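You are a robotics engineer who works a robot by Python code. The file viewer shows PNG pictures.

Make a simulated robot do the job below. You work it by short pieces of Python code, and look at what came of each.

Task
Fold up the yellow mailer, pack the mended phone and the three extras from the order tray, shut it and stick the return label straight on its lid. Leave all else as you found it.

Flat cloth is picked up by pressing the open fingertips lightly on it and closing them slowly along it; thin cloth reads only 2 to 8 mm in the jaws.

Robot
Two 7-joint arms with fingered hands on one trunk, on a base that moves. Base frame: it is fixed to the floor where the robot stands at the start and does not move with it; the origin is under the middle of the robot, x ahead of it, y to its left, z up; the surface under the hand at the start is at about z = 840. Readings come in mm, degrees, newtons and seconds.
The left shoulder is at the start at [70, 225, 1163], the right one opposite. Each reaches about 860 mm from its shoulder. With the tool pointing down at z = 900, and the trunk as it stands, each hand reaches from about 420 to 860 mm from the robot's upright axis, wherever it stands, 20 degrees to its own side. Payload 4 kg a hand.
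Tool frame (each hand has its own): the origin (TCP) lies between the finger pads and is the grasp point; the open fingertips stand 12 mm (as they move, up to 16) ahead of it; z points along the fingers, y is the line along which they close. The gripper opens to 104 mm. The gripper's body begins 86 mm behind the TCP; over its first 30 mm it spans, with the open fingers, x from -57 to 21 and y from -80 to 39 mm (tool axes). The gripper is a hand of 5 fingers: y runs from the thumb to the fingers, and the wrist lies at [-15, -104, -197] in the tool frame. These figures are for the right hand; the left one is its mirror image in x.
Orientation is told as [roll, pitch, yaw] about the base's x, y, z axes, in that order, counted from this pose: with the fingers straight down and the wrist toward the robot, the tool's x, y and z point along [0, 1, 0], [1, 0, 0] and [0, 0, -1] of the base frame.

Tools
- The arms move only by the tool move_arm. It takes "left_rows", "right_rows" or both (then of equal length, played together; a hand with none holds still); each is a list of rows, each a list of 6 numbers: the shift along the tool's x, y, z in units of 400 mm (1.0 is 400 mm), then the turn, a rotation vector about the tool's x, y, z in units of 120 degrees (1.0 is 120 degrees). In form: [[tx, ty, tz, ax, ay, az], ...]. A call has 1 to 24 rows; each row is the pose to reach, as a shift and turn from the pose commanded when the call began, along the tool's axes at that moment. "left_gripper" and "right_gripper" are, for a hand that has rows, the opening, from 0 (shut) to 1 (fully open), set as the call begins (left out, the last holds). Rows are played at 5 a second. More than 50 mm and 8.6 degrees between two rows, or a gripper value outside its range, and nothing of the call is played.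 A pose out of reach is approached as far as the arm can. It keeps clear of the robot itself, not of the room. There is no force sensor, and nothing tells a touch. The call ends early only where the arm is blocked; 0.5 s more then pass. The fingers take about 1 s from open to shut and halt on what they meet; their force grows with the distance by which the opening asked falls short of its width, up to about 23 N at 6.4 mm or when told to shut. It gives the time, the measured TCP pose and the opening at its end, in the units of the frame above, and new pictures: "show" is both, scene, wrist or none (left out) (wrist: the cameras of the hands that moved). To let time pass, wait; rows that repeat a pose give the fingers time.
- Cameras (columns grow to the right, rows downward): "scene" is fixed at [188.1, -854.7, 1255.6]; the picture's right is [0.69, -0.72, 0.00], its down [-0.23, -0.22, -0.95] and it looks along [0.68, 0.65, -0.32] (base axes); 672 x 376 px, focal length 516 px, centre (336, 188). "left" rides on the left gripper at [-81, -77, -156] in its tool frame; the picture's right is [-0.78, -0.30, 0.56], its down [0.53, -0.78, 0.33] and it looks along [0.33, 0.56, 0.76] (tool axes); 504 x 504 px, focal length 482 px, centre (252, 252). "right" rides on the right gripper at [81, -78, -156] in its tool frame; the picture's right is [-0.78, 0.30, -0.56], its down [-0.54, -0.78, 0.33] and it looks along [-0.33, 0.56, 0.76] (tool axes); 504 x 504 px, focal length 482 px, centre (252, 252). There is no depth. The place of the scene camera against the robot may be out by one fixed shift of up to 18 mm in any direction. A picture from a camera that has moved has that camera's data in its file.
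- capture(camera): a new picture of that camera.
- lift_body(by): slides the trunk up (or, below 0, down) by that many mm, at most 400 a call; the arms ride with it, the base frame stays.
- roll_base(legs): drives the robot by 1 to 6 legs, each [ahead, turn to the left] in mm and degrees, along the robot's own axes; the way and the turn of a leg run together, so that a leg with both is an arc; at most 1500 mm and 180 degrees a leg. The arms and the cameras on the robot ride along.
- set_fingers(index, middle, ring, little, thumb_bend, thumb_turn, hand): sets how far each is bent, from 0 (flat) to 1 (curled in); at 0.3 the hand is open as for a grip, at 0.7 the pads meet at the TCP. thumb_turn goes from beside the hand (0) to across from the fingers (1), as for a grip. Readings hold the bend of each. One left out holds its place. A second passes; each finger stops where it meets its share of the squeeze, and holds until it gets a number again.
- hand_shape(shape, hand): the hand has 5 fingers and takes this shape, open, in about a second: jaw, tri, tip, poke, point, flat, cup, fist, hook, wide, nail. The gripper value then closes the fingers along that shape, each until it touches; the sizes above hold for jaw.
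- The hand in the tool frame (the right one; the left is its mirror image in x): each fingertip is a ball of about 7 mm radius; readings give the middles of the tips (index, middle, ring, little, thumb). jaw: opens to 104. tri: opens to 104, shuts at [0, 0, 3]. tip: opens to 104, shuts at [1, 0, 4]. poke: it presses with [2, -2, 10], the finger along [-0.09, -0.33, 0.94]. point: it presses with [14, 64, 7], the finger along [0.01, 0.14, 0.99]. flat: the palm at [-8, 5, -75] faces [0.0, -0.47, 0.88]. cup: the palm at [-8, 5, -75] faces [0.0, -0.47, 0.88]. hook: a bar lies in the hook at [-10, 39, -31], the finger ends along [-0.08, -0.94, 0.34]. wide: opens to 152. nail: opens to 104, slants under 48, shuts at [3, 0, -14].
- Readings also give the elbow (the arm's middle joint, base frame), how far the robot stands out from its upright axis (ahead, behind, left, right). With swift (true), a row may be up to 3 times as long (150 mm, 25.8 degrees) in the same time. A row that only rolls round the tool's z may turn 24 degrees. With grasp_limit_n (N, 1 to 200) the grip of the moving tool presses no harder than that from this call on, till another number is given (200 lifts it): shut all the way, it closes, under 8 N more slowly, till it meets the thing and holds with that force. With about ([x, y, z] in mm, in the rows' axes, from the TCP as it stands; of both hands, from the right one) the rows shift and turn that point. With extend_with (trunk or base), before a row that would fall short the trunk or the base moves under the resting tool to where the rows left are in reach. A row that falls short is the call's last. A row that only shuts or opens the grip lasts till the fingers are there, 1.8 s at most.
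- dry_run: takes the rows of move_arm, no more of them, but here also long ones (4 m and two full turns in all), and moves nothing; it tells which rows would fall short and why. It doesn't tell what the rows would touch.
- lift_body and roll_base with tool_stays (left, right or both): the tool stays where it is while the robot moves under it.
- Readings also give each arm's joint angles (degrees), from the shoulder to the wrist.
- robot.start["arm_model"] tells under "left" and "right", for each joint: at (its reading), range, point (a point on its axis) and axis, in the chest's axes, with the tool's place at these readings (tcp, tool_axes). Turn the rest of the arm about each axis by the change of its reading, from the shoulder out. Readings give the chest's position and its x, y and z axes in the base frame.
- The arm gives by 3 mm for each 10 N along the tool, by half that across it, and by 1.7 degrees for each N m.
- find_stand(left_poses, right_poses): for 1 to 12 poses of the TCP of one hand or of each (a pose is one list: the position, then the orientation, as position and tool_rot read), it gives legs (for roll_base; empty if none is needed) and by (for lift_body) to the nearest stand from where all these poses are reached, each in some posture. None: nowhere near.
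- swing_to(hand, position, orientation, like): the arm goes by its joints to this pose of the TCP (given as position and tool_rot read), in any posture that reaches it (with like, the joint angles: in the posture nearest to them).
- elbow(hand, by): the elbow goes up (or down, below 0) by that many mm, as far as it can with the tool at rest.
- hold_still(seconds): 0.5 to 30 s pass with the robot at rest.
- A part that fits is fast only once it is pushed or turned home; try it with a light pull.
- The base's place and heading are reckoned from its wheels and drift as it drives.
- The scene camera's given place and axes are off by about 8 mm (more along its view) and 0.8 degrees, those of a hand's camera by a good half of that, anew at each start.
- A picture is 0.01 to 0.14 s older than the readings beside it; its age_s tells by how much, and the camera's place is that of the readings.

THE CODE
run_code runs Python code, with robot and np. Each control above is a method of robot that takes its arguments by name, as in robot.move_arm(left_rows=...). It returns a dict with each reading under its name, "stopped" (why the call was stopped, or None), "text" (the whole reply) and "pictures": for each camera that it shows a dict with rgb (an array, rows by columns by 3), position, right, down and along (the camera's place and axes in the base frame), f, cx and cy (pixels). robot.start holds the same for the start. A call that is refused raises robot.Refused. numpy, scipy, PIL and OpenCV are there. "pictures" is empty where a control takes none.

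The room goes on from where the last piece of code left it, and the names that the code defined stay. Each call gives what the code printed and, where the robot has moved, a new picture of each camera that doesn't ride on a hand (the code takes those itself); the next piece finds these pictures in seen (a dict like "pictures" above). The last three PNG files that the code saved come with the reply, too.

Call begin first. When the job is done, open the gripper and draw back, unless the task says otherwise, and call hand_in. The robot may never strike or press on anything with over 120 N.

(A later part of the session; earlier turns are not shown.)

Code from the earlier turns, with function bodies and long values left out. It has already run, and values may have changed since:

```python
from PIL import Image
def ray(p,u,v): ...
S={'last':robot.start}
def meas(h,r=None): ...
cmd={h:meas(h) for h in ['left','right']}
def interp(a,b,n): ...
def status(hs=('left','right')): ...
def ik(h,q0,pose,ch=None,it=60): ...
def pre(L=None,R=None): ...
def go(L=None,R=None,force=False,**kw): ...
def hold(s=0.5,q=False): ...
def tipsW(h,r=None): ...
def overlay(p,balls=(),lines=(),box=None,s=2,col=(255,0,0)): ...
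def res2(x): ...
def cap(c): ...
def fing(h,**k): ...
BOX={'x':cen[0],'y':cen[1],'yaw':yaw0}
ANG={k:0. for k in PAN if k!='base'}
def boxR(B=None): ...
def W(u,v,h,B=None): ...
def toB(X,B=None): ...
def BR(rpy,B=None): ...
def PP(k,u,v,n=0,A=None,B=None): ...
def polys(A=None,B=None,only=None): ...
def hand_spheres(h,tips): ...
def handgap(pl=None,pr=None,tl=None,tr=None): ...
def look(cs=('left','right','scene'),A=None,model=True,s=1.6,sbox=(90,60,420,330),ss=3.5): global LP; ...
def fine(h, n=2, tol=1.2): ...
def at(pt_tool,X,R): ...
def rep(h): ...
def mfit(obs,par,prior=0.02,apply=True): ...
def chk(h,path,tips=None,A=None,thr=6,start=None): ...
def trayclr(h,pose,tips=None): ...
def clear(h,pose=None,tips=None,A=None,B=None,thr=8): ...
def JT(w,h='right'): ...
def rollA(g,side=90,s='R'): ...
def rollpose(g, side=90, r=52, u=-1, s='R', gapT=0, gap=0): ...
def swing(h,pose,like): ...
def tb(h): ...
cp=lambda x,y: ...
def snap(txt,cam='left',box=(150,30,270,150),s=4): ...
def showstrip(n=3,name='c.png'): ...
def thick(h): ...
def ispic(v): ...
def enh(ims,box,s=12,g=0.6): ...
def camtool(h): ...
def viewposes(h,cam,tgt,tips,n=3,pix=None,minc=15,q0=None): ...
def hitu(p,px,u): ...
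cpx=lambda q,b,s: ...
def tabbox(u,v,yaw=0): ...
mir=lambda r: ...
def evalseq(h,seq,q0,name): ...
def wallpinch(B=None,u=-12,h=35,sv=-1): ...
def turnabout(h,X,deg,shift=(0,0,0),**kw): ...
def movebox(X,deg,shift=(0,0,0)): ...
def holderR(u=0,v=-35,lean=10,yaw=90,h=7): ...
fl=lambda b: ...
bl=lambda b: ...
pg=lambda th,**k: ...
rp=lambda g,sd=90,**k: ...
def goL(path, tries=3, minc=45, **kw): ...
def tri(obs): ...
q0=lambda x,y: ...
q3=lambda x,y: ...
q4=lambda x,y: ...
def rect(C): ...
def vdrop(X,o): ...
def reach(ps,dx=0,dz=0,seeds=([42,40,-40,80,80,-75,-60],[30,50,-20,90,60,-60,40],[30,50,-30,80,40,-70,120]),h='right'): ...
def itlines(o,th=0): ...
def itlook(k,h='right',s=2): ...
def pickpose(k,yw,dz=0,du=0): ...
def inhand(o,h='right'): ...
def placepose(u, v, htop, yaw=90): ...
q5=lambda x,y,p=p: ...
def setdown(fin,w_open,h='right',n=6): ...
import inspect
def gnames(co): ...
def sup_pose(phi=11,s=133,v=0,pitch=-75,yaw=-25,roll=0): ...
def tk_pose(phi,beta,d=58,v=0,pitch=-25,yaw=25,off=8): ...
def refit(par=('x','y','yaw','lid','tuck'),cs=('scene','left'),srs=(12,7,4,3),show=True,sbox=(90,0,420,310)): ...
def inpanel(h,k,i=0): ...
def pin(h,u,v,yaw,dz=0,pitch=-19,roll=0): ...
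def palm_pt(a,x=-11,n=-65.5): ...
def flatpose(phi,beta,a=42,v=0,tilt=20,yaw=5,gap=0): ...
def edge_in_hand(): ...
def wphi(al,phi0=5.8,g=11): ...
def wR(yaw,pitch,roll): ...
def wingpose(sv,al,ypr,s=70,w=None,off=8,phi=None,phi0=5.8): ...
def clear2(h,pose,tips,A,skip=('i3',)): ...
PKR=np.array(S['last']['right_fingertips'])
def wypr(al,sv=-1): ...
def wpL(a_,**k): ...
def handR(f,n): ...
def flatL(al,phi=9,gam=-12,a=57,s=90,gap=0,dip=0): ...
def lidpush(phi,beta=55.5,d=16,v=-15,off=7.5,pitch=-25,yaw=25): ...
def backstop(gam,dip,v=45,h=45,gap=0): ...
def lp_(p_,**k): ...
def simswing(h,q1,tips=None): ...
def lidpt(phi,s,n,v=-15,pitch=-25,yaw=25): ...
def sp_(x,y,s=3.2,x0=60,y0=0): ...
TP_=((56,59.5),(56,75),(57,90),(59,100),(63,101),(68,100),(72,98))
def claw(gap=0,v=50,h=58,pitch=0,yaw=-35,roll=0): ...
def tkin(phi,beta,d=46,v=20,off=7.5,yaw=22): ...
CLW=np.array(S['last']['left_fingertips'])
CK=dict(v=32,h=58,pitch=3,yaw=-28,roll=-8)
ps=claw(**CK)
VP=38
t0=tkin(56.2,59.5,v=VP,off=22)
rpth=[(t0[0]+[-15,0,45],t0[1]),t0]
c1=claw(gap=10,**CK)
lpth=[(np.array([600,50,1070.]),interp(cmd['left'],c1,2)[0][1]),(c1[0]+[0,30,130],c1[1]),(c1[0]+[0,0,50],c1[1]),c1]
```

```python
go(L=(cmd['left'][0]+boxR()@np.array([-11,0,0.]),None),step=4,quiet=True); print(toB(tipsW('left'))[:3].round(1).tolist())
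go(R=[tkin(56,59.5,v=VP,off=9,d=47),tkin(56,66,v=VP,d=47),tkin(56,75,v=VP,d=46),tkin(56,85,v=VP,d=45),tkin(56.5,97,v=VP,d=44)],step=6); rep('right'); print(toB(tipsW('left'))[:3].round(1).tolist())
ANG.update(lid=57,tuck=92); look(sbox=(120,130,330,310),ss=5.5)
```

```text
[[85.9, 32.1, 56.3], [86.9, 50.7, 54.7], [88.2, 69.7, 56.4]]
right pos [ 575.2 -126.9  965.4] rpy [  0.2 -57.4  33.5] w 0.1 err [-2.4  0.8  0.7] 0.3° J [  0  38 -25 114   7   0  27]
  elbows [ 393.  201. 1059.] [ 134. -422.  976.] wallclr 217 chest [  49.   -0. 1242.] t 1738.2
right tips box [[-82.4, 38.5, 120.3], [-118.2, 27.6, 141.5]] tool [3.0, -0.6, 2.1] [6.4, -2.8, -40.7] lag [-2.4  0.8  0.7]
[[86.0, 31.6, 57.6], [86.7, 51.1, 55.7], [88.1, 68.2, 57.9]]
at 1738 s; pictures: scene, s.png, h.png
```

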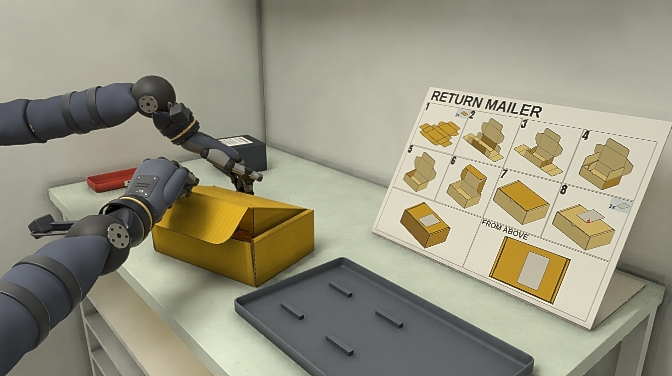

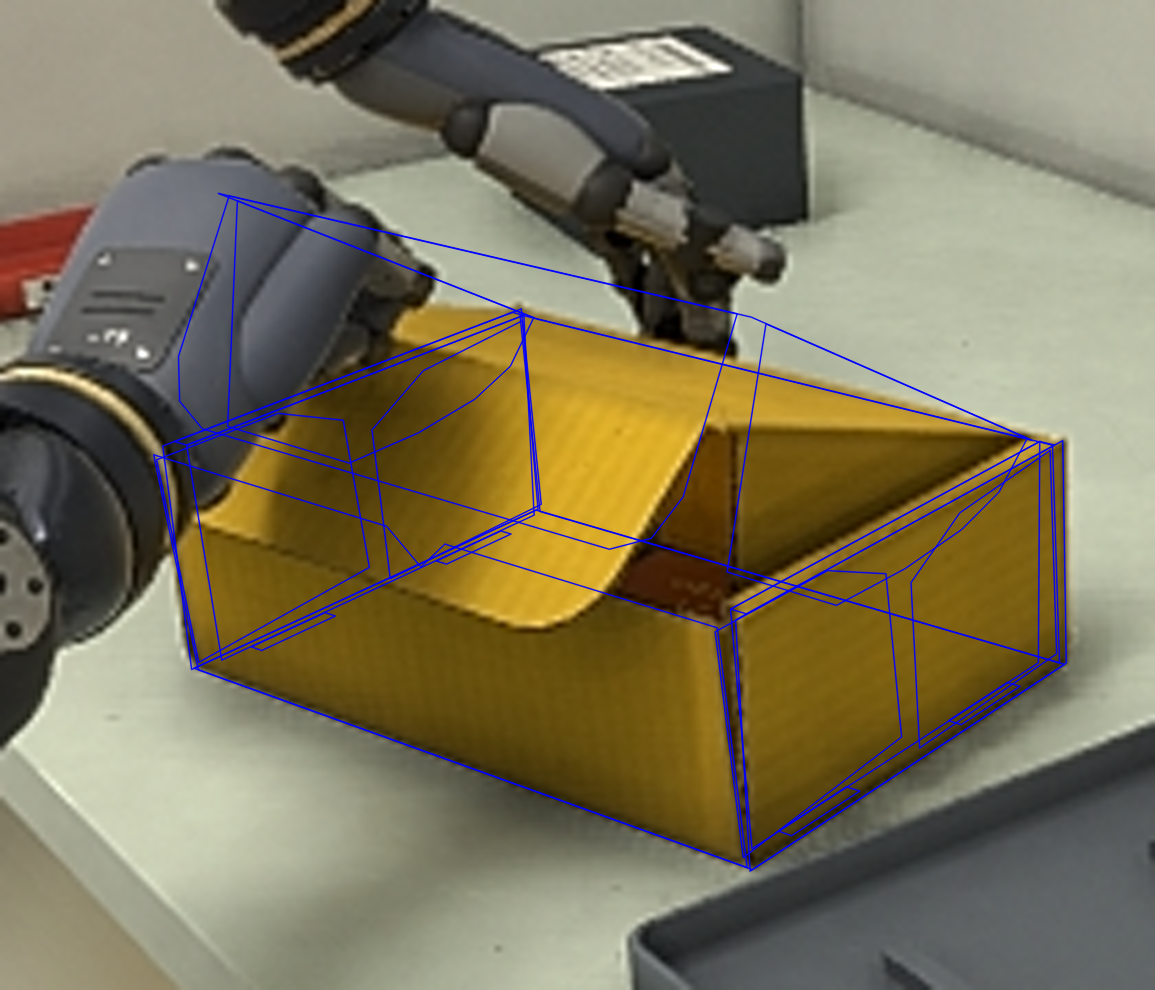

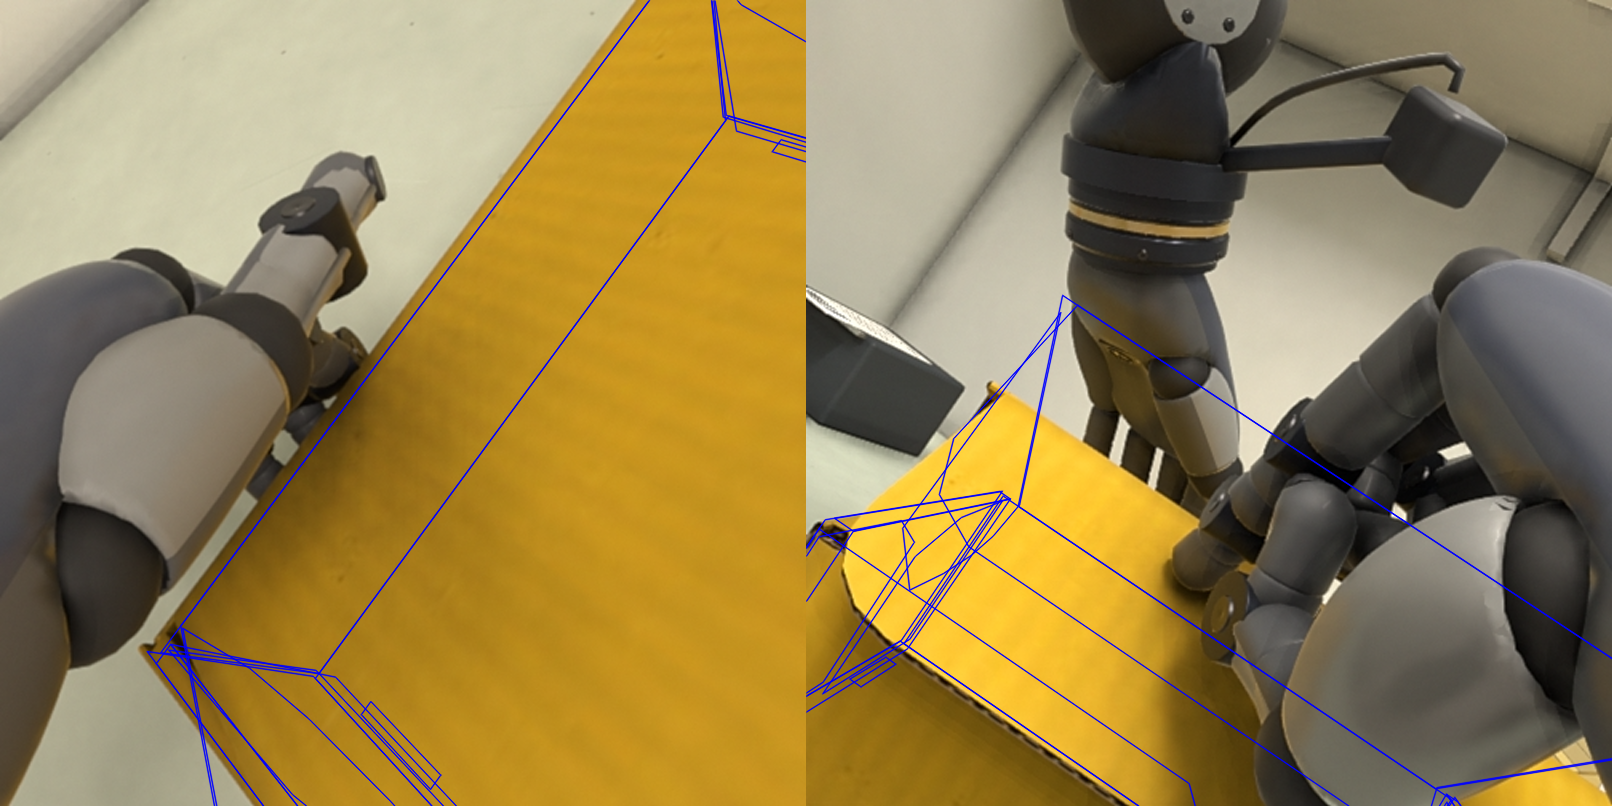

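```python
SB=(120,130,330,310)
def s5(x,y): return sp_(x,y,5.5,120,130)
mfit([(LP['scene'],'lid',303.5,-107.5,s5(724,428)),(LP['scene'],'tuck',374,-83,s5(522,628))],('lid','tuck')); print(inpanel('right','tuck'))
P_,R_=cmd['right']
go(R=[(P_+boxR()@np.array([-22,0,22.]),R_),(P_+boxR()@np.array([-50,0,35.]),R_)],step=10,quiet=True); hold(2,True)
ANG.update(lid=57,tuck=60); refit(par=('x','y','yaw','lid','tuck'),cs=('scene',),srs=(8,5,3,3),show=False); look(sbox=SB,ss=5.5)
```

```text
{'lid': 68.8, 'tuck': 58.3} res [-0.1 -0.1 -0.   0.1]
[320.4  38.5  -3.8]
fit {'x': 663.1, 'y': -145.0, 'yaw': 12.0, 'lid': 56.2, 'tuck': 59.9} n [332] med 0.49
at 1742 s; pictures: scene, s.png, h.png
```

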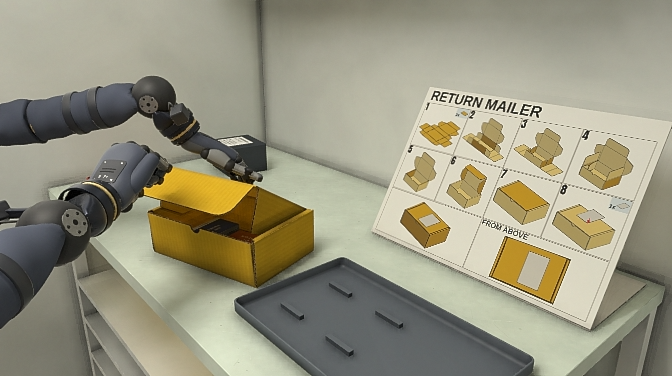

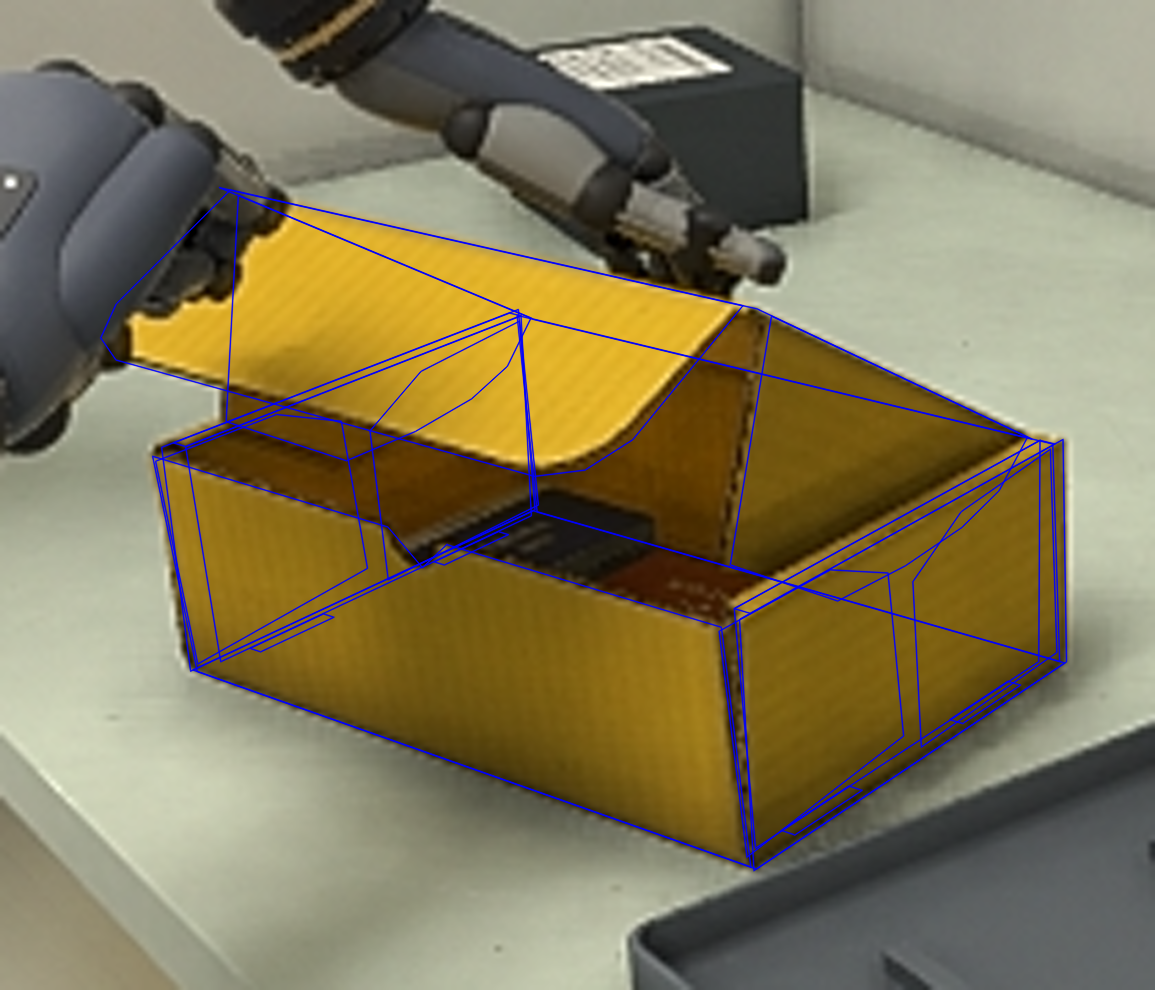

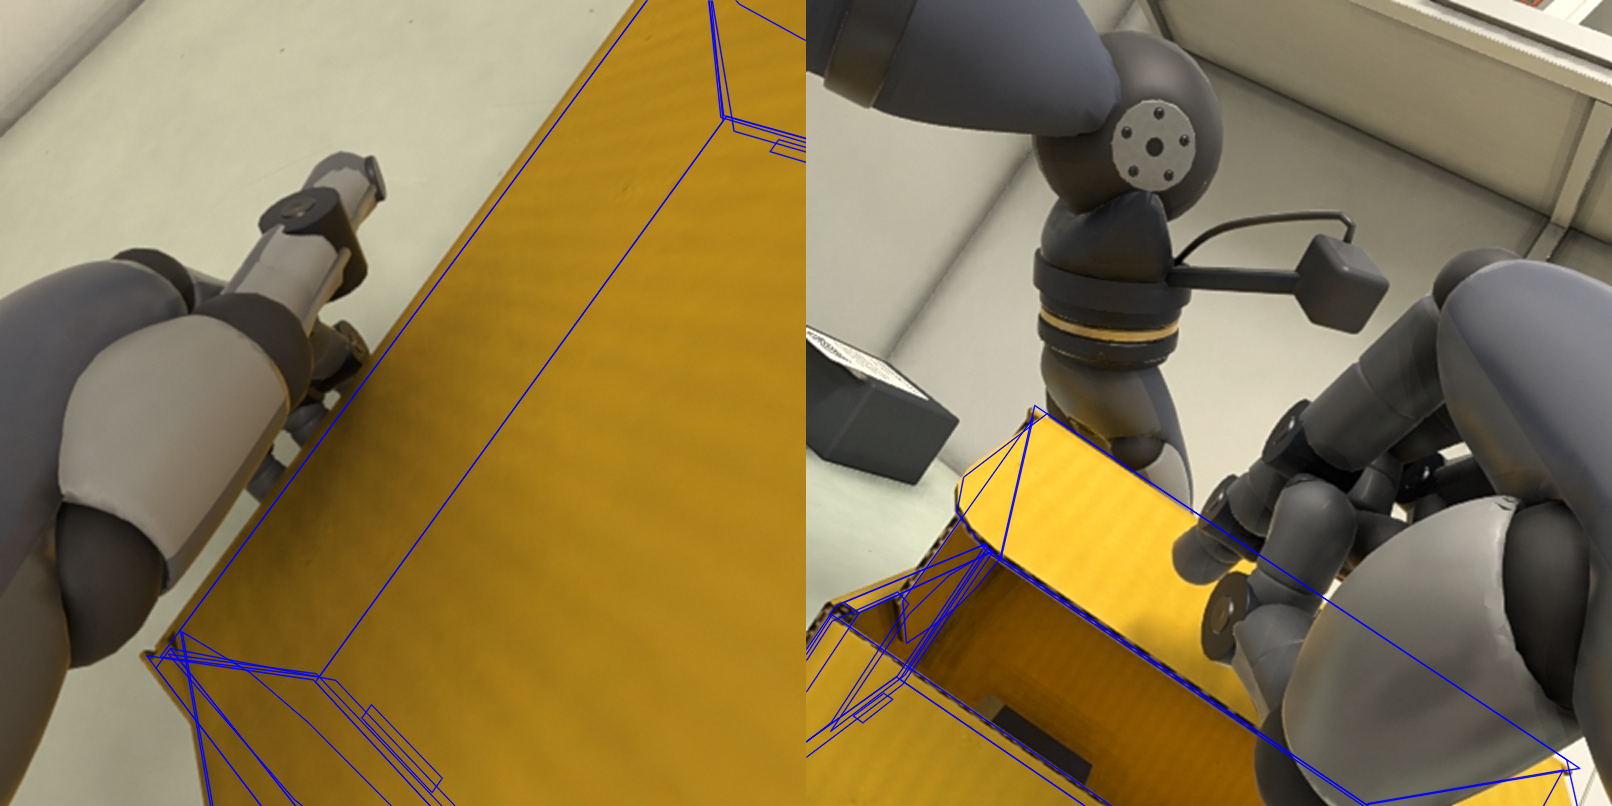

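```python
def edgepush(phi,beta,v=30,gap=0,pitch=-35,yaw=12,dn=9):
    nu=np.radians(10); nrm=boxR()@np.array([np.cos(nu),0,-np.sin(nu)]); up=boxR()@np.array([np.sin(nu),0,np.cos(nu)])
    return at(PKR[0],PP('tuck',374,v,0,{'lid':phi,'tuck':beta})-(8+gap)*nrm-dn*up,BR([0,pitch,yaw]))
EP=((56.2,59.9),(55.5,66),(54.5,73),(53.5,80),(52.5,88),(52,95),(51.5,101))
for a_ in EP: ps=edgepush(*a_); print(a_,toB(ps[0]).round(),handgap(None,ps),clear('right',ps,PKR,{'lid':a_[0],'tuck':a_[1]},thr=15),clear('left',None,None,{'lid':a_[0],'tuck':a_[1]},thr=15))
C_,r_,n_=hand_spheres('right',PKR); print([(n,c.round().tolist()) for c,n in zip(C_,n_) if n in('i2','i3')])
e0=edgepush(56.2,59.9,gap=12); print(chk('right',[(e0[0]+boxR()@np.array([-8,0,20.]),e0[1]),e0],thr=15)); pre(R=[e0]+[edgepush(*a_) for a_ in EP])
```

```text
(56.2, 59.9) [-126.   27.  120.] (68, 'cam', 'm1') {'tuck': ('i3', -0.6)} {'back': ('i3', 3.7), 'lid': ('i3', 10.0)}
(55.5, 66) [-122.   27.  116.] (68, 'cam', 'm1') {'tuck': ('i3', -0.6)} {'back': ('i3', 3.7), 'lid': ('i3', 10.0)}
(54.5, 73) [-116.   27.  112.] (67, 'cam', 'm1') {'tuck': ('i3', -0.6)} {'back': ('i3', 3.7), 'lid': ('i3', 10.0)}
(53.5, 80) [-110.   27.  108.] (65, 'cam', 'm1') {'tuck': ('i3', -0.6)} {'back': ('i3', 3.7), 'lid': ('i3', 10.0)}
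(52.5, 88) [-102.   27.  105.] (62, 'cam', 'm1') {'tuck': ('i3', -0.6)} {'back': ('i3', 3.7), 'lid': ('i3', 10.0)}
(52, 95) [-95.  27. 101.] (58, 'cam', 'palm') {'tuck': ('i3', -0.6)} {'back': ('i3', 3.7), 'lid': ('i3', 10.0)}
(51.5, 101) [-88.  27.  99.] (54, 'cam', 'palm') {'front': ('i3', 12.1), 'tuck': ('i3', -0.6)} {'back': ('i3', 3.7), 'lid': ('i3', 10.0)}
[('i2', [5.0, 28.0, -36.0]), ('i2', [5.0, 24.0, -27.0]), ('i2', [4.0, 20.0, -19.0]), ('i2', [4.0, 15.0, -10.0]), ('i3', [4.0, 15.0, -10.0]), ('i3', [3.0, 8.0, -3.0]), ('i3', [3.0, 1.0, 4.0])]
{'hand': (67, 'cam', 'm1'), 'tuck': ('i3', 11.6)}
pred right J [  5.  37. -26. 123.  11. -37.  26.] maxerr 0.1 elbow [ 157. -417.  975.]
at 1742 s; pictures: none, as the robot has not moved
```

```python
go(R=[(e0[0]+boxR()@np.array([-8,0,20.]),e0[1]),e0],step=15,quiet=True); fine('right')
go(R=[edgepush(*a_) for a_ in EP[:5]],step=5); rep('right'); print(toB(tipsW('left'))[:3].round(1).tolist())
ANG.update(lid=53,tuck=84); look(sbox=SB,ss=5.5)
```

```text
right pos [ 558.2 -140.8  948.1] rpy [  0.  -35.3  23.9] w 0.1 err [ 0.4 -0.6 -0.3] 0.3° J [  2  39 -25 126  10 -38  28]
  elbows [ 393.  201. 1059.] [ 146. -429.  980.] wallclr 217 chest [ 4.90e+01 -1.00e+00  1.24e+03] t 1747.1
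right tips box [[-102.1, 28.0, 102.0], [-128.3, 26.8, 136.2]] tool [2.2, -1.4, 2.2] [6.4, -2.8, -40.7] lag [ 0.4 -0.6 -0.3]
[[86.6, 30.3, 58.6], [87.9, 50.9, 56.2], [89.4, 68.1, 58.5]]
at 1747 s; pictures: scene, s.png, h.png
```

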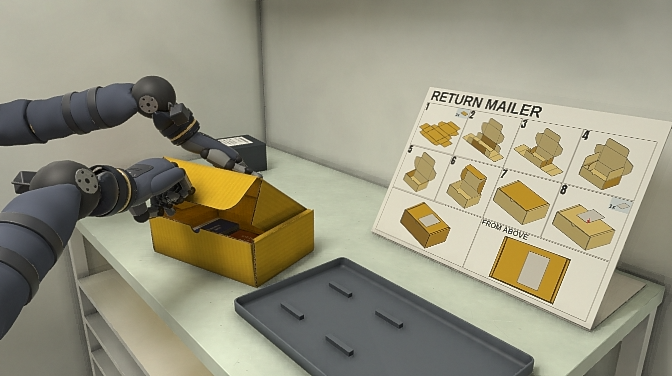

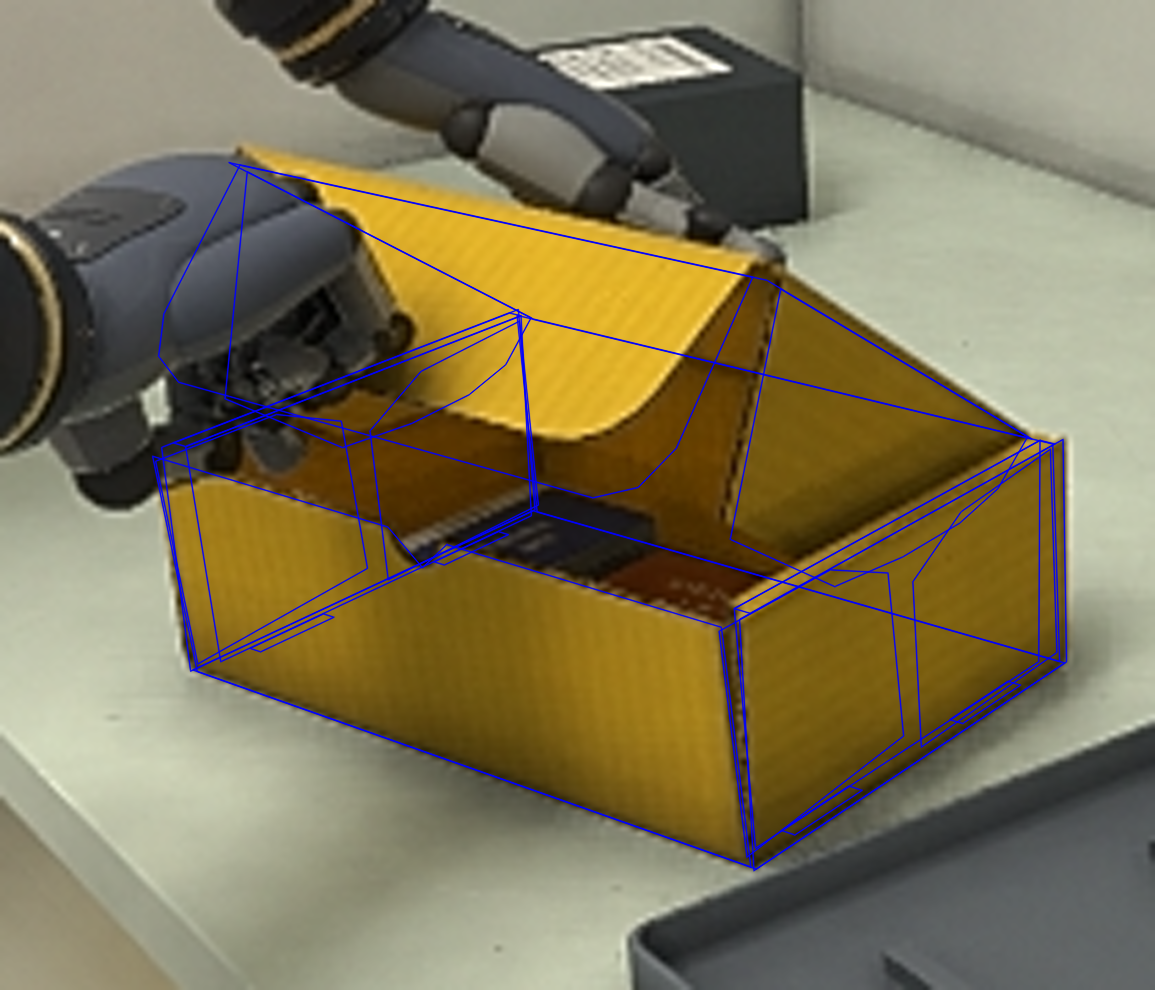

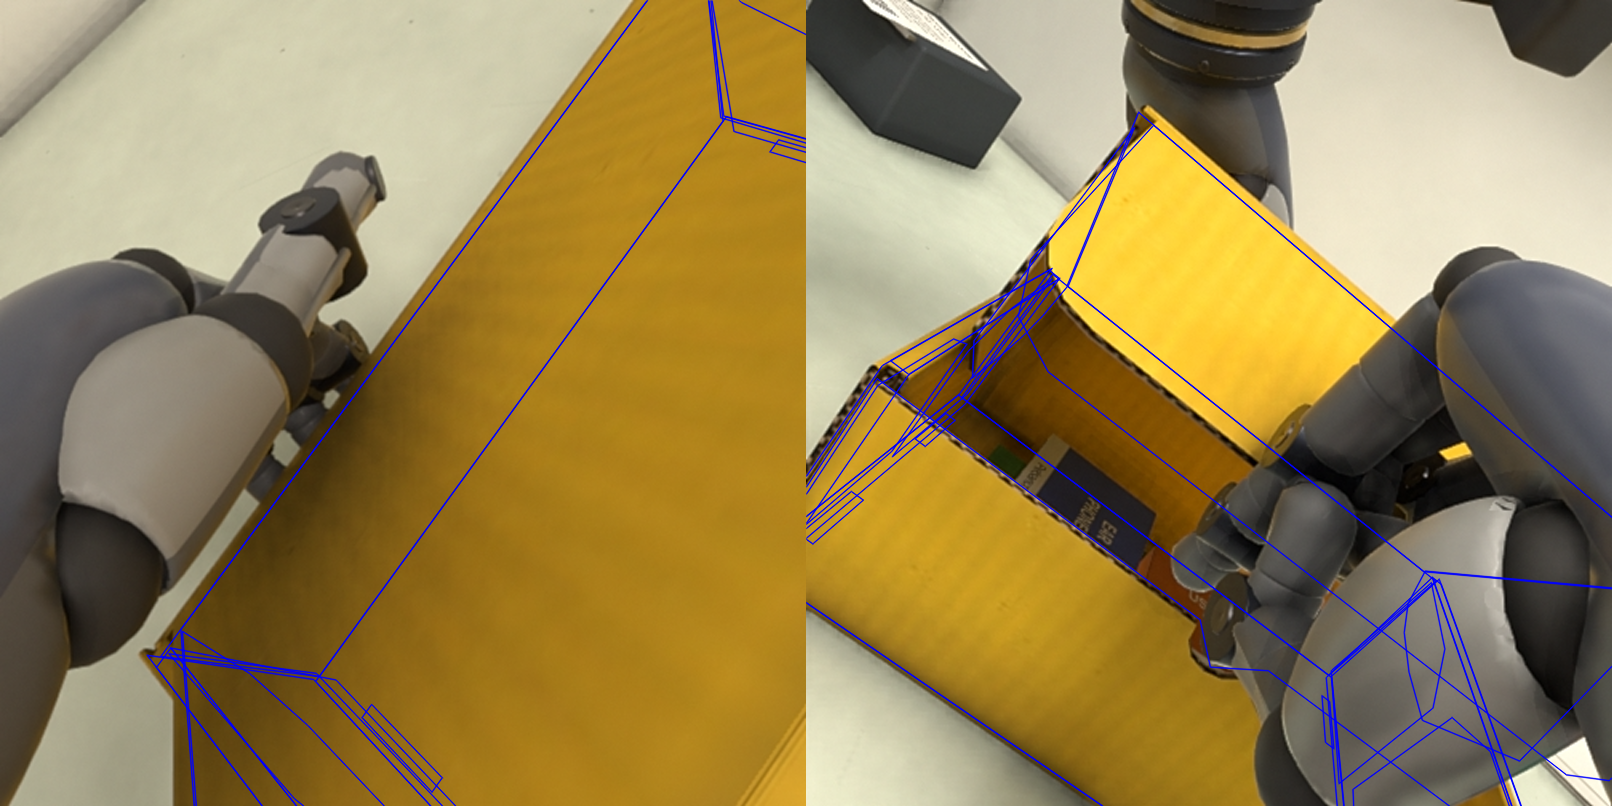

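```python
ANG.update(lid=51,tuck=69); refit(par=('x','y','yaw','lid','tuck'),cs=('scene','right'),srs=(6,4,3,3),show=False)
P_,R_=meas('right'); E_=PP('tuck',374,28,0); et=R_.T@(E_-P_); print('edge in tool',et.round(1),toB(E_).round(1))
for pitch in (-20,-8,0):
  for a_ in ((ANG['lid'],ANG['tuck']),(49,85),(48,100)):
    ps=at(et,PP('tuck',374,28,0,{'lid':a_[0],'tuck':a_[1]}),BR([0,pitch,12])); print(pitch,np.round(a_),handgap(None,ps),clear('right',ps,PKR,{'lid':a_[0],'tuck':a_[1]},thr=15),clear('left',None,None,{'lid':a_[0],'tuck':a_[1]},thr=25))
p_=cap('scene'); Image.fromarray(overlay(p_,balls=[tipsW('right')[0]],box=(130,160,220,235),s=12)).save('s.png')
```

```text
fit {'x': 662.0, 'y': -143.9, 'yaw': 12.3, 'lid': 50.6, 'tuck': 72.8} n [324, 103] med 0.58
edge in tool [  2.9  13.9 -20.3] [-101.7   28.   129.2]
-20 [51. 73.] (46, 'cam', 'palm') {'tuck': ('i2', -6.6)} {'back': ('i3', 4.5), 'lid': ('i3', 10.6), 'wingL': ('wrist', 21.4)}
-20 [49 85] (42, 'cam', 'palm') {'front': ('i3', 14.2), 'tuck': ('m1', -9.1)} {'back': ('i3', 4.5), 'lid': ('i3', 10.6), 'tuck': ('wrist', 23.1), 'wingL': ('wrist', 17.9)}
-20 [ 48 100] (38, 'cam', 'palm') {'front': ('i3', 2.7), 'tuck': ('i2', -9.6)} {'back': ('i3', 4.5), 'lid': ('i3', 10.6), 'tuck': ('wrist', 20.7), 'wingL': ('wrist', 15.7)}
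-8 [51. 73.] (35, 'cam', 'palm') {'tuck': ('m1', -9.4)} {'back': ('i3', 4.5), 'lid': ('i3', 10.6), 'wingL': ('wrist', 21.4)}
-8 [49 85] (32, 'cam', 'palm') {'tuck': ('i2', -9.9)} {'back': ('i3', 4.5), 'lid': ('i3', 10.6), 'tuck': ('wrist', 23.1), 'wingL': ('wrist', 17.9)}
-8 [ 48 100] (31, 'cam', 'palm') {'front': ('i3', 3.8), 'lid': ('m1', 13.0), 'tuck': ('i1', -9.9)} {'back': ('i3', 4.5), 'lid': ('i3', 10.6), 'tuck': ('wrist', 20.7), 'wingL': ('wrist', 15.7)}
0 [51. 73.] (29, 'cam', 'palm') {'tuck': ('r1', -9.9)} {'back': ('i3', 4.5), 'lid': ('i3', 10.6), 'wingL': ('wrist', 21.4)}
0 [49 85] (28, 'cam', 'palm') {'tuck': ('i1', -9.0)} {'back': ('i3', 4.5), 'lid': ('i3', 10.6), 'tuck': ('wrist', 23.1), 'wingL': ('wrist', 17.9)}
0 [ 48 100] (26, 'cam', 'palm') {'front': ('i3', 6.3), 'lid': ('palm', 4.6), 'tuck': ('m1', -9.9)} {'back': ('i3', 4.5), 'lid': ('i3', 10.6), 'tuck': ('wrist', 20.7), 'wingL': ('wrist', 15.7)}
at 1747 s; pictures: s.png
```

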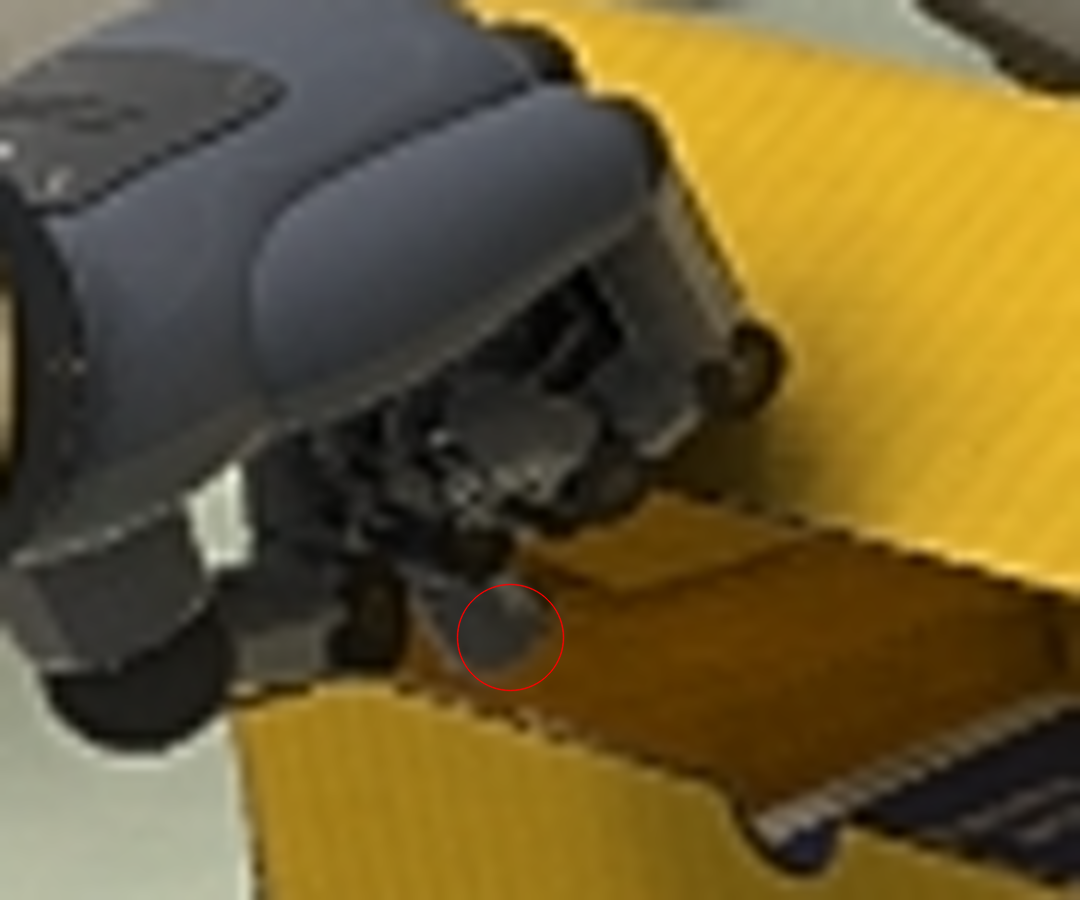

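```python
def uh_line(p,px):
    o=toB(p['position']); d=ray(p,np.array(px,float)); d=(d[1] if isinstance(d,tuple) else d)@boxR(); return o[[0,2]],d[[0,2]]/np.linalg.norm(d[[0,2]])
def uh_tri(obs):
    A=np.zeros((2,2)); b=np.zeros(2)
    for p,px in obs:
        o,d=uh_line(p,px); M=np.eye(2)-np.outer(d,d); A+=M; b+=M@o
    return np.linalg.solve(A,b)
def hr(x,y): return np.array([(x-806+.5)/1.6-.5,(y+.5)/1.6-.5])
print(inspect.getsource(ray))
for o_ in [(LP['scene'],s5(440,410)),(LP['scene'],s5(540,437)),(LP['right'],hr(1150,383)),(LP['right'],hr(1250,460))]: print([x_.round(2) for x_ in uh_line(*o_)])
E2=uh_tri([(LP['scene'],s5(440,410)),(LP['scene'],s5(540,437)),(LP['right'],hr(1150,383)),(LP['right'],hr(1250,460))]); print(E2)
print(toB(hitu.__call__ and PP('lid',303.5,0,0)).round(1))
Image.fromarray(overlay(LP['right'],lines=polys(),box=(100,40,400,400),s=3.5)).save('h.png'); Image.fromarray(overlay(LP['scene'],lines=polys(),box=SB,s=5.5)).save('s.png')
```

```text
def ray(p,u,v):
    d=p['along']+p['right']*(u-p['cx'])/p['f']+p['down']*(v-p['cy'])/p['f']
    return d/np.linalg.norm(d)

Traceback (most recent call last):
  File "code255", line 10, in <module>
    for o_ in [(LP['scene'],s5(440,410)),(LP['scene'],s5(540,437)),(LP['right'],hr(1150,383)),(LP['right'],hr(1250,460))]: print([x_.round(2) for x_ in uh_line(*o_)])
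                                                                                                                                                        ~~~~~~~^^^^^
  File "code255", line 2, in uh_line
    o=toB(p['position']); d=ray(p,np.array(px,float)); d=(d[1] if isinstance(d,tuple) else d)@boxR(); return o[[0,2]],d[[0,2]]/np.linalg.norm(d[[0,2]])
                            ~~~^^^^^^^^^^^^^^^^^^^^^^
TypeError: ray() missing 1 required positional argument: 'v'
at 1747 s; pictures: none, as the robot has not moved
```

```python
def uh_line(p,px):
    o=toB(p['position']); d=ray(p,*px)@boxR(); return o[[0,2]],d[[0,2]]/np.linalg.norm(d[[0,2]])
ob_=[(LP['scene'],s5(440,410)),(LP['scene'],s5(540,437)),(LP['right'],hr(1150,383)),(LP['right'],hr(1250,460))]
for o_ in ob_: print([x_.round(3) for x_ in uh_line(*o_)])
E2=uh_tri(ob_); print(E2, toB(PP('lid',303.5,0,0)).round(1))
Image.fromarray(overlay(LP['right'],lines=polys(),box=(0,40,400,400),s=3)).save('h.png'); Image.fromarray(overlay(LP['scene'],lines=polys(),box=SB,s=5.5)).save('s.png')
```

```text
[array([-608.815,  409.761]), array([ 0.875, -0.484])]
[array([-608.815,  409.761]), array([ 0.875, -0.484])]
[array([-257.031,  182.417]), array([ 0.943, -0.333])]
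[array([-257.031,  182.417]), array([ 0.944, -0.331])]
[-93.04755026 124.75665051] [-43.7  -0.  169.3]
at 1747 s; pictures: h.png, s.png
```

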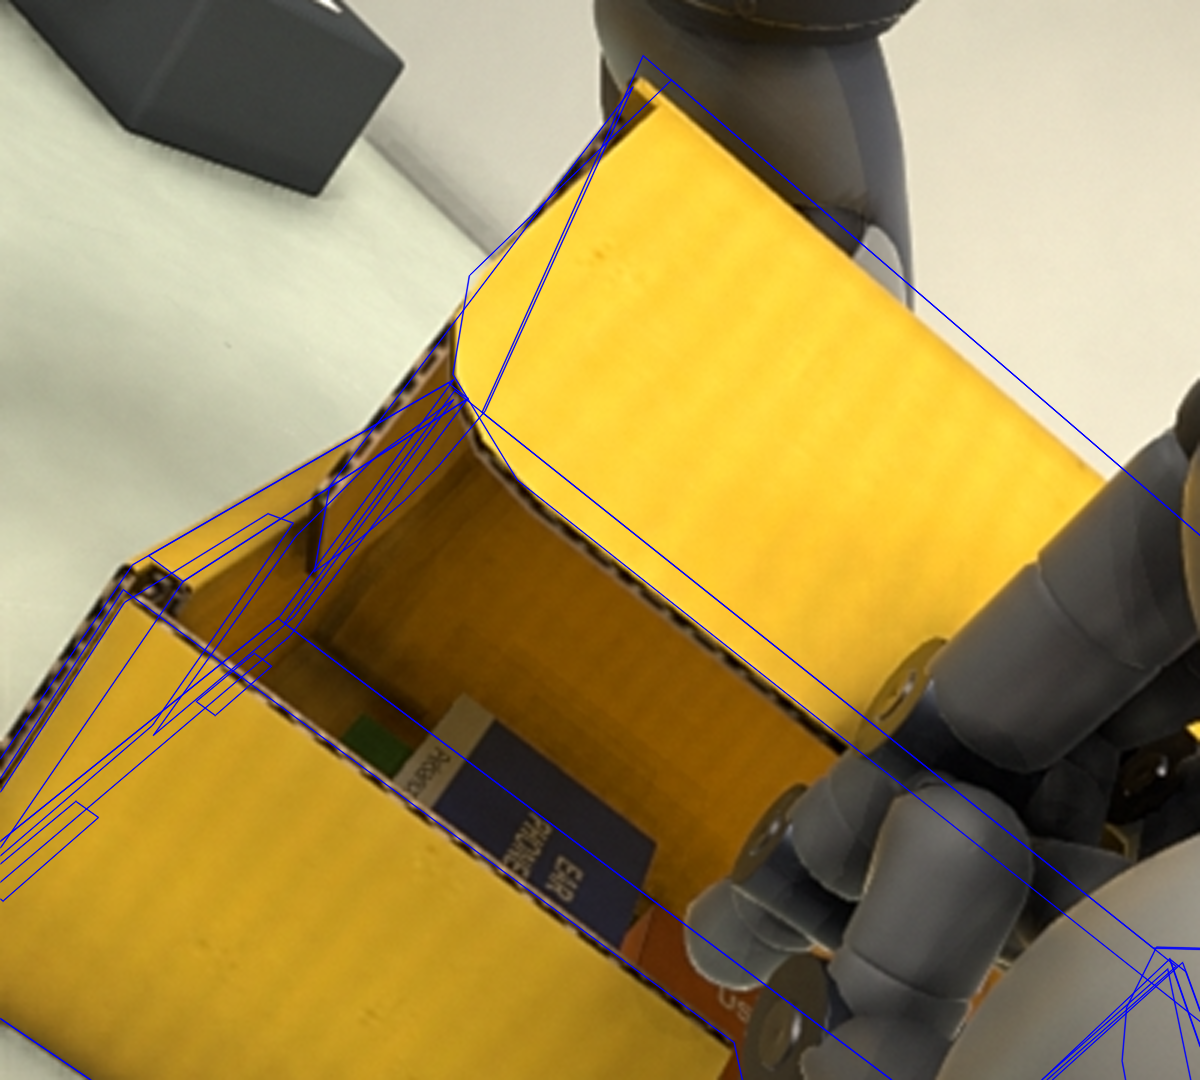

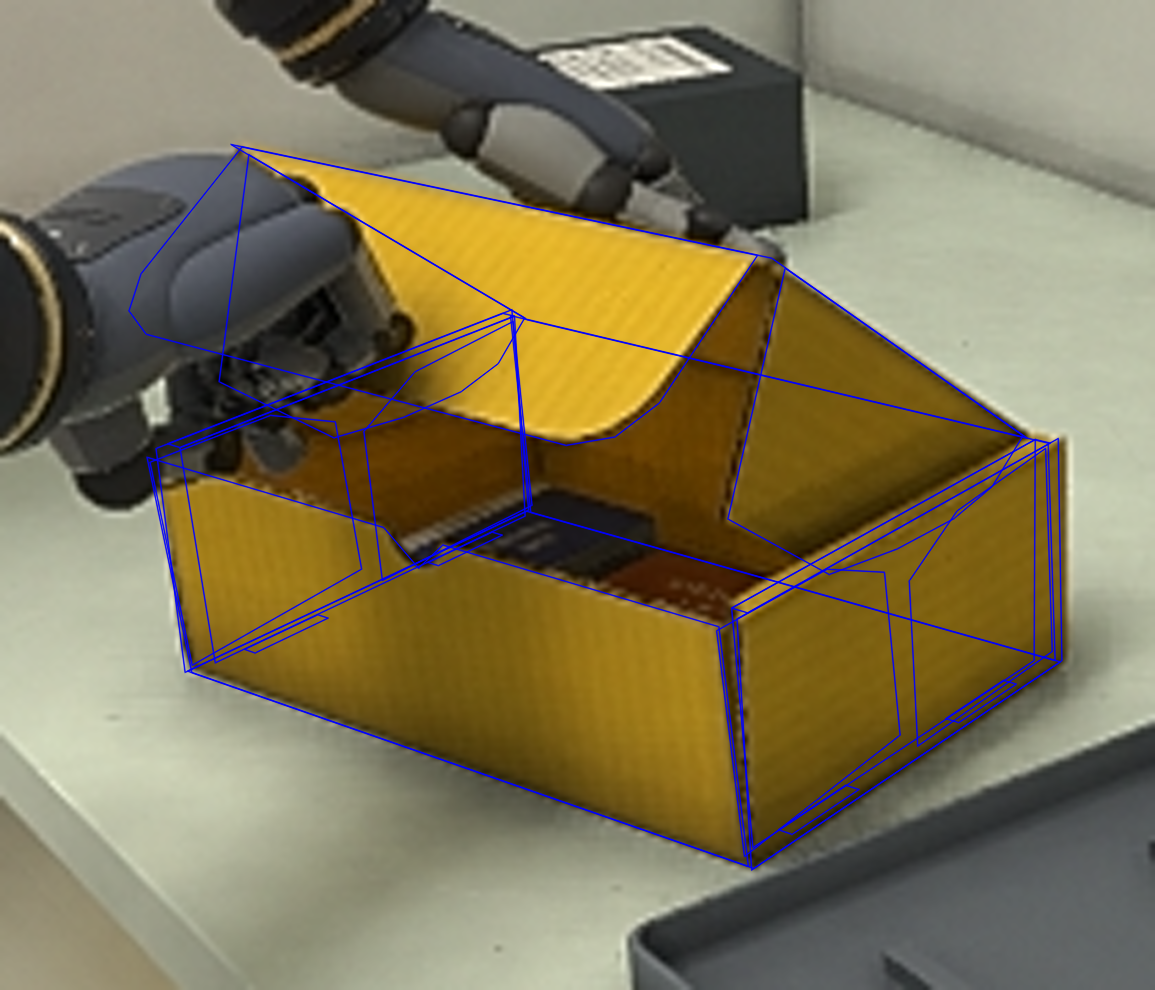

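```python
BOX.update(x=663.8,y=-144.2,yaw=12.1)
P_,R_=cmd['right']; et=np.array([3,29,-19.]); C0_=P_+R_@et; print(toB(C0_).round(1))
rad=boxR()@np.array([np.cos(np.radians(16)),0,-np.sin(np.radians(16))])
pth=[at(et,C0_,BR([0,-24,12])),at(et,C0_,BR([0,-12,12])),at(et,C0_+14*rad,BR([0,-12,12]))]
print([handgap(None,p_) for p_ in pth])
go(R=pth,step=4,astep=4); rep('right'); print(toB(tipsW('left'))[:3].round(1).tolist())
ANG.update(lid=49,tuck=90); look(sbox=SB,ss=5.5)
```

```text
[-90.8  31.7 137.1]
[(50, 'cam', 'palm'), (37, 'cam', 'palm'), (28, 'cam', 'palm')]
right pos [ 560.5 -141.   951.5] rpy [ -0.1 -12.2  24.1] w 0.1 err [ 0.1  1.1 -0.6] 0.2° J [ 24  39 -33 124  30 -70  25]
  elbows [ 392.  203. 1061.] [ 237. -422. 1003.] wallclr 215 chest [  49.   -0. 1240.] t 1749.6
right tips box [[-100.6, 27.9, 104.6], [-112.8, 28.8, 147.2]] tool [3.1, -0.3, 3.4] [6.4, -2.8, -40.7] lag [ 0.1  1.1 -0.6]
[[87.2, 27.9, 58.6], [87.7, 50.1, 55.2], [88.5, 69.2, 57.7]]
at 1750 s; pictures: scene, s.png, h.png
```

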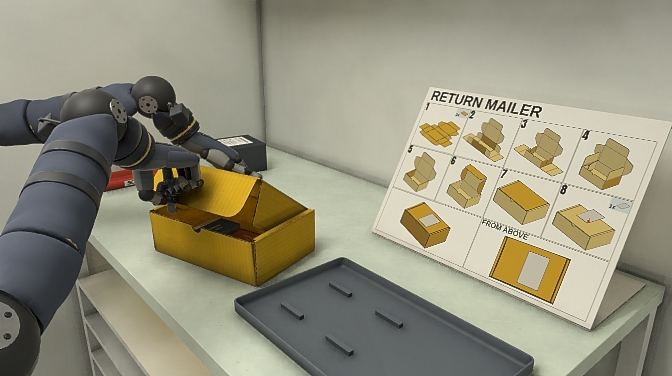

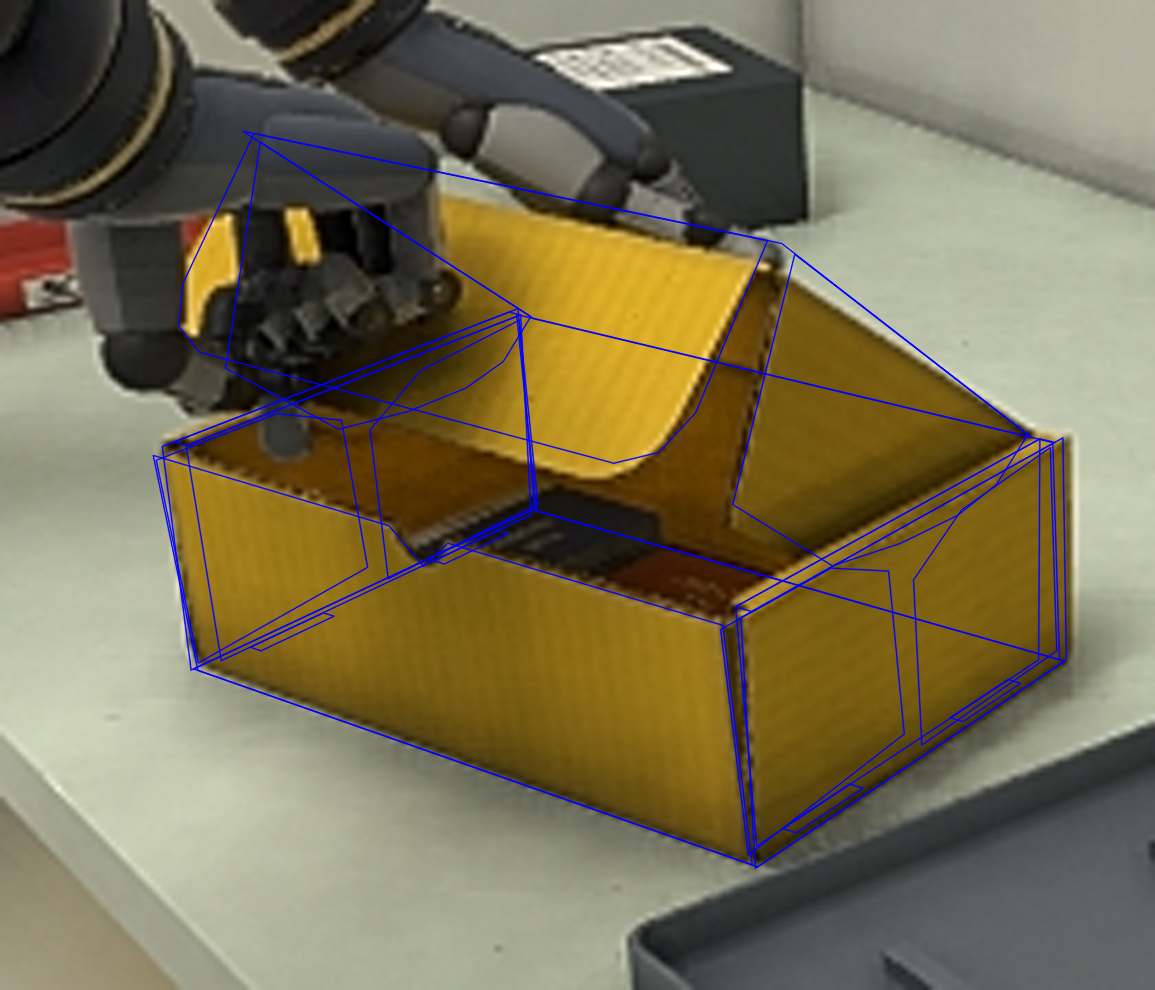

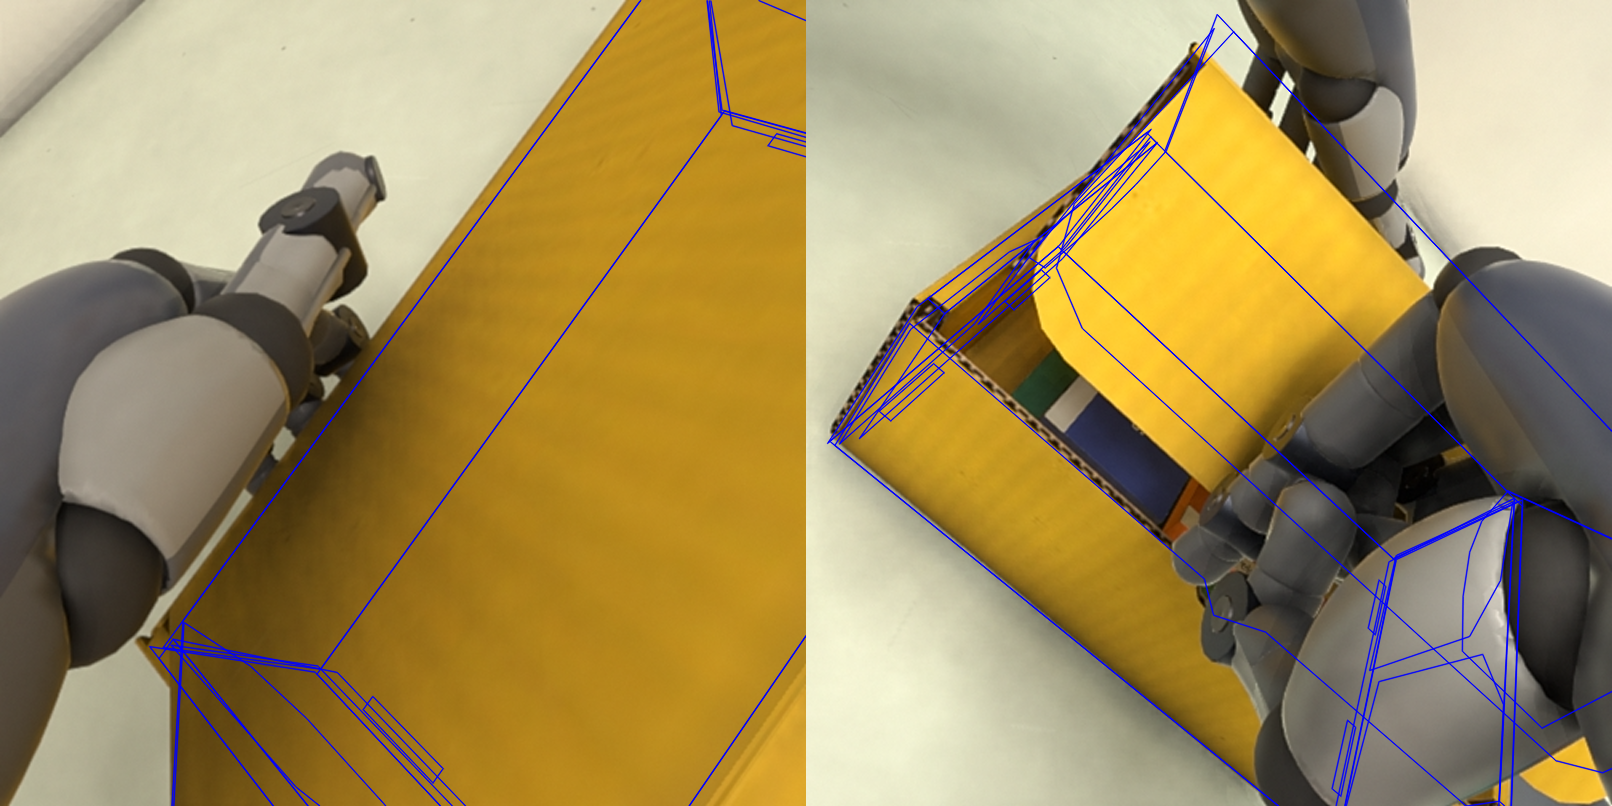

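```python
E2=uh_tri([(LP['scene'],s5(440,436)),(LP['scene'],s5(570,471)),(LP['right'],hr(1100,392)),(LP['right'],hr(1195,476))])
F2=uh_tri([(LP['scene'],s5(520,571)),(LP['scene'],s5(680,613)),(LP['right'],hr(1000,399)),(LP['right'],hr(1130,505))])
print('edge',E2.round(1),'front top',F2.round(1),'r',np.hypot(*(E2-[77.5,76.5])).round(1),np.hypot(*(F2-[77.5,76.5])).round(1))
go(R=(cmd['right'][0]+10*rad,None),step=4,quiet=True); rep('right'); pA=cap('scene'); pB=cap('right')
P_,R_=cmd['right']
go(R=[(P_-25*rad,R_),(P_-55*rad+[0,0,8],R_)],step=12,quiet=True)
ANG.update(lid=55,tuck=78); refit(par=('x','y','yaw','lid','tuck'),cs=('scene','right'),srs=(8,5,3,3),show=False); look(sbox=SB,ss=5.5)
Image.fromarray(np.hstack([overlay(pA,box=SB,s=4),overlay(pB,box=(0,0,450,450),s=1.6)])).save('z.png')
```

```text
edge [-97.9 118.8] front top [-77.   71.9] r 180.4 154.5
right tips box [[-93.5, 26.1, 103.0], [-105.8, 26.9, 145.6]] tool [3.1, -0.3, 3.4] [6.4, -2.8, -40.7] lag [-2.  -1.2  0.5]
fit {'x': 661.1, 'y': -146.0, 'yaw': 12.1, 'lid': 53.2, 'tuck': 98.7} n [313, 162] med 0.53
at 1752 s; pictures: scene, s.png, h.png, z.png
```

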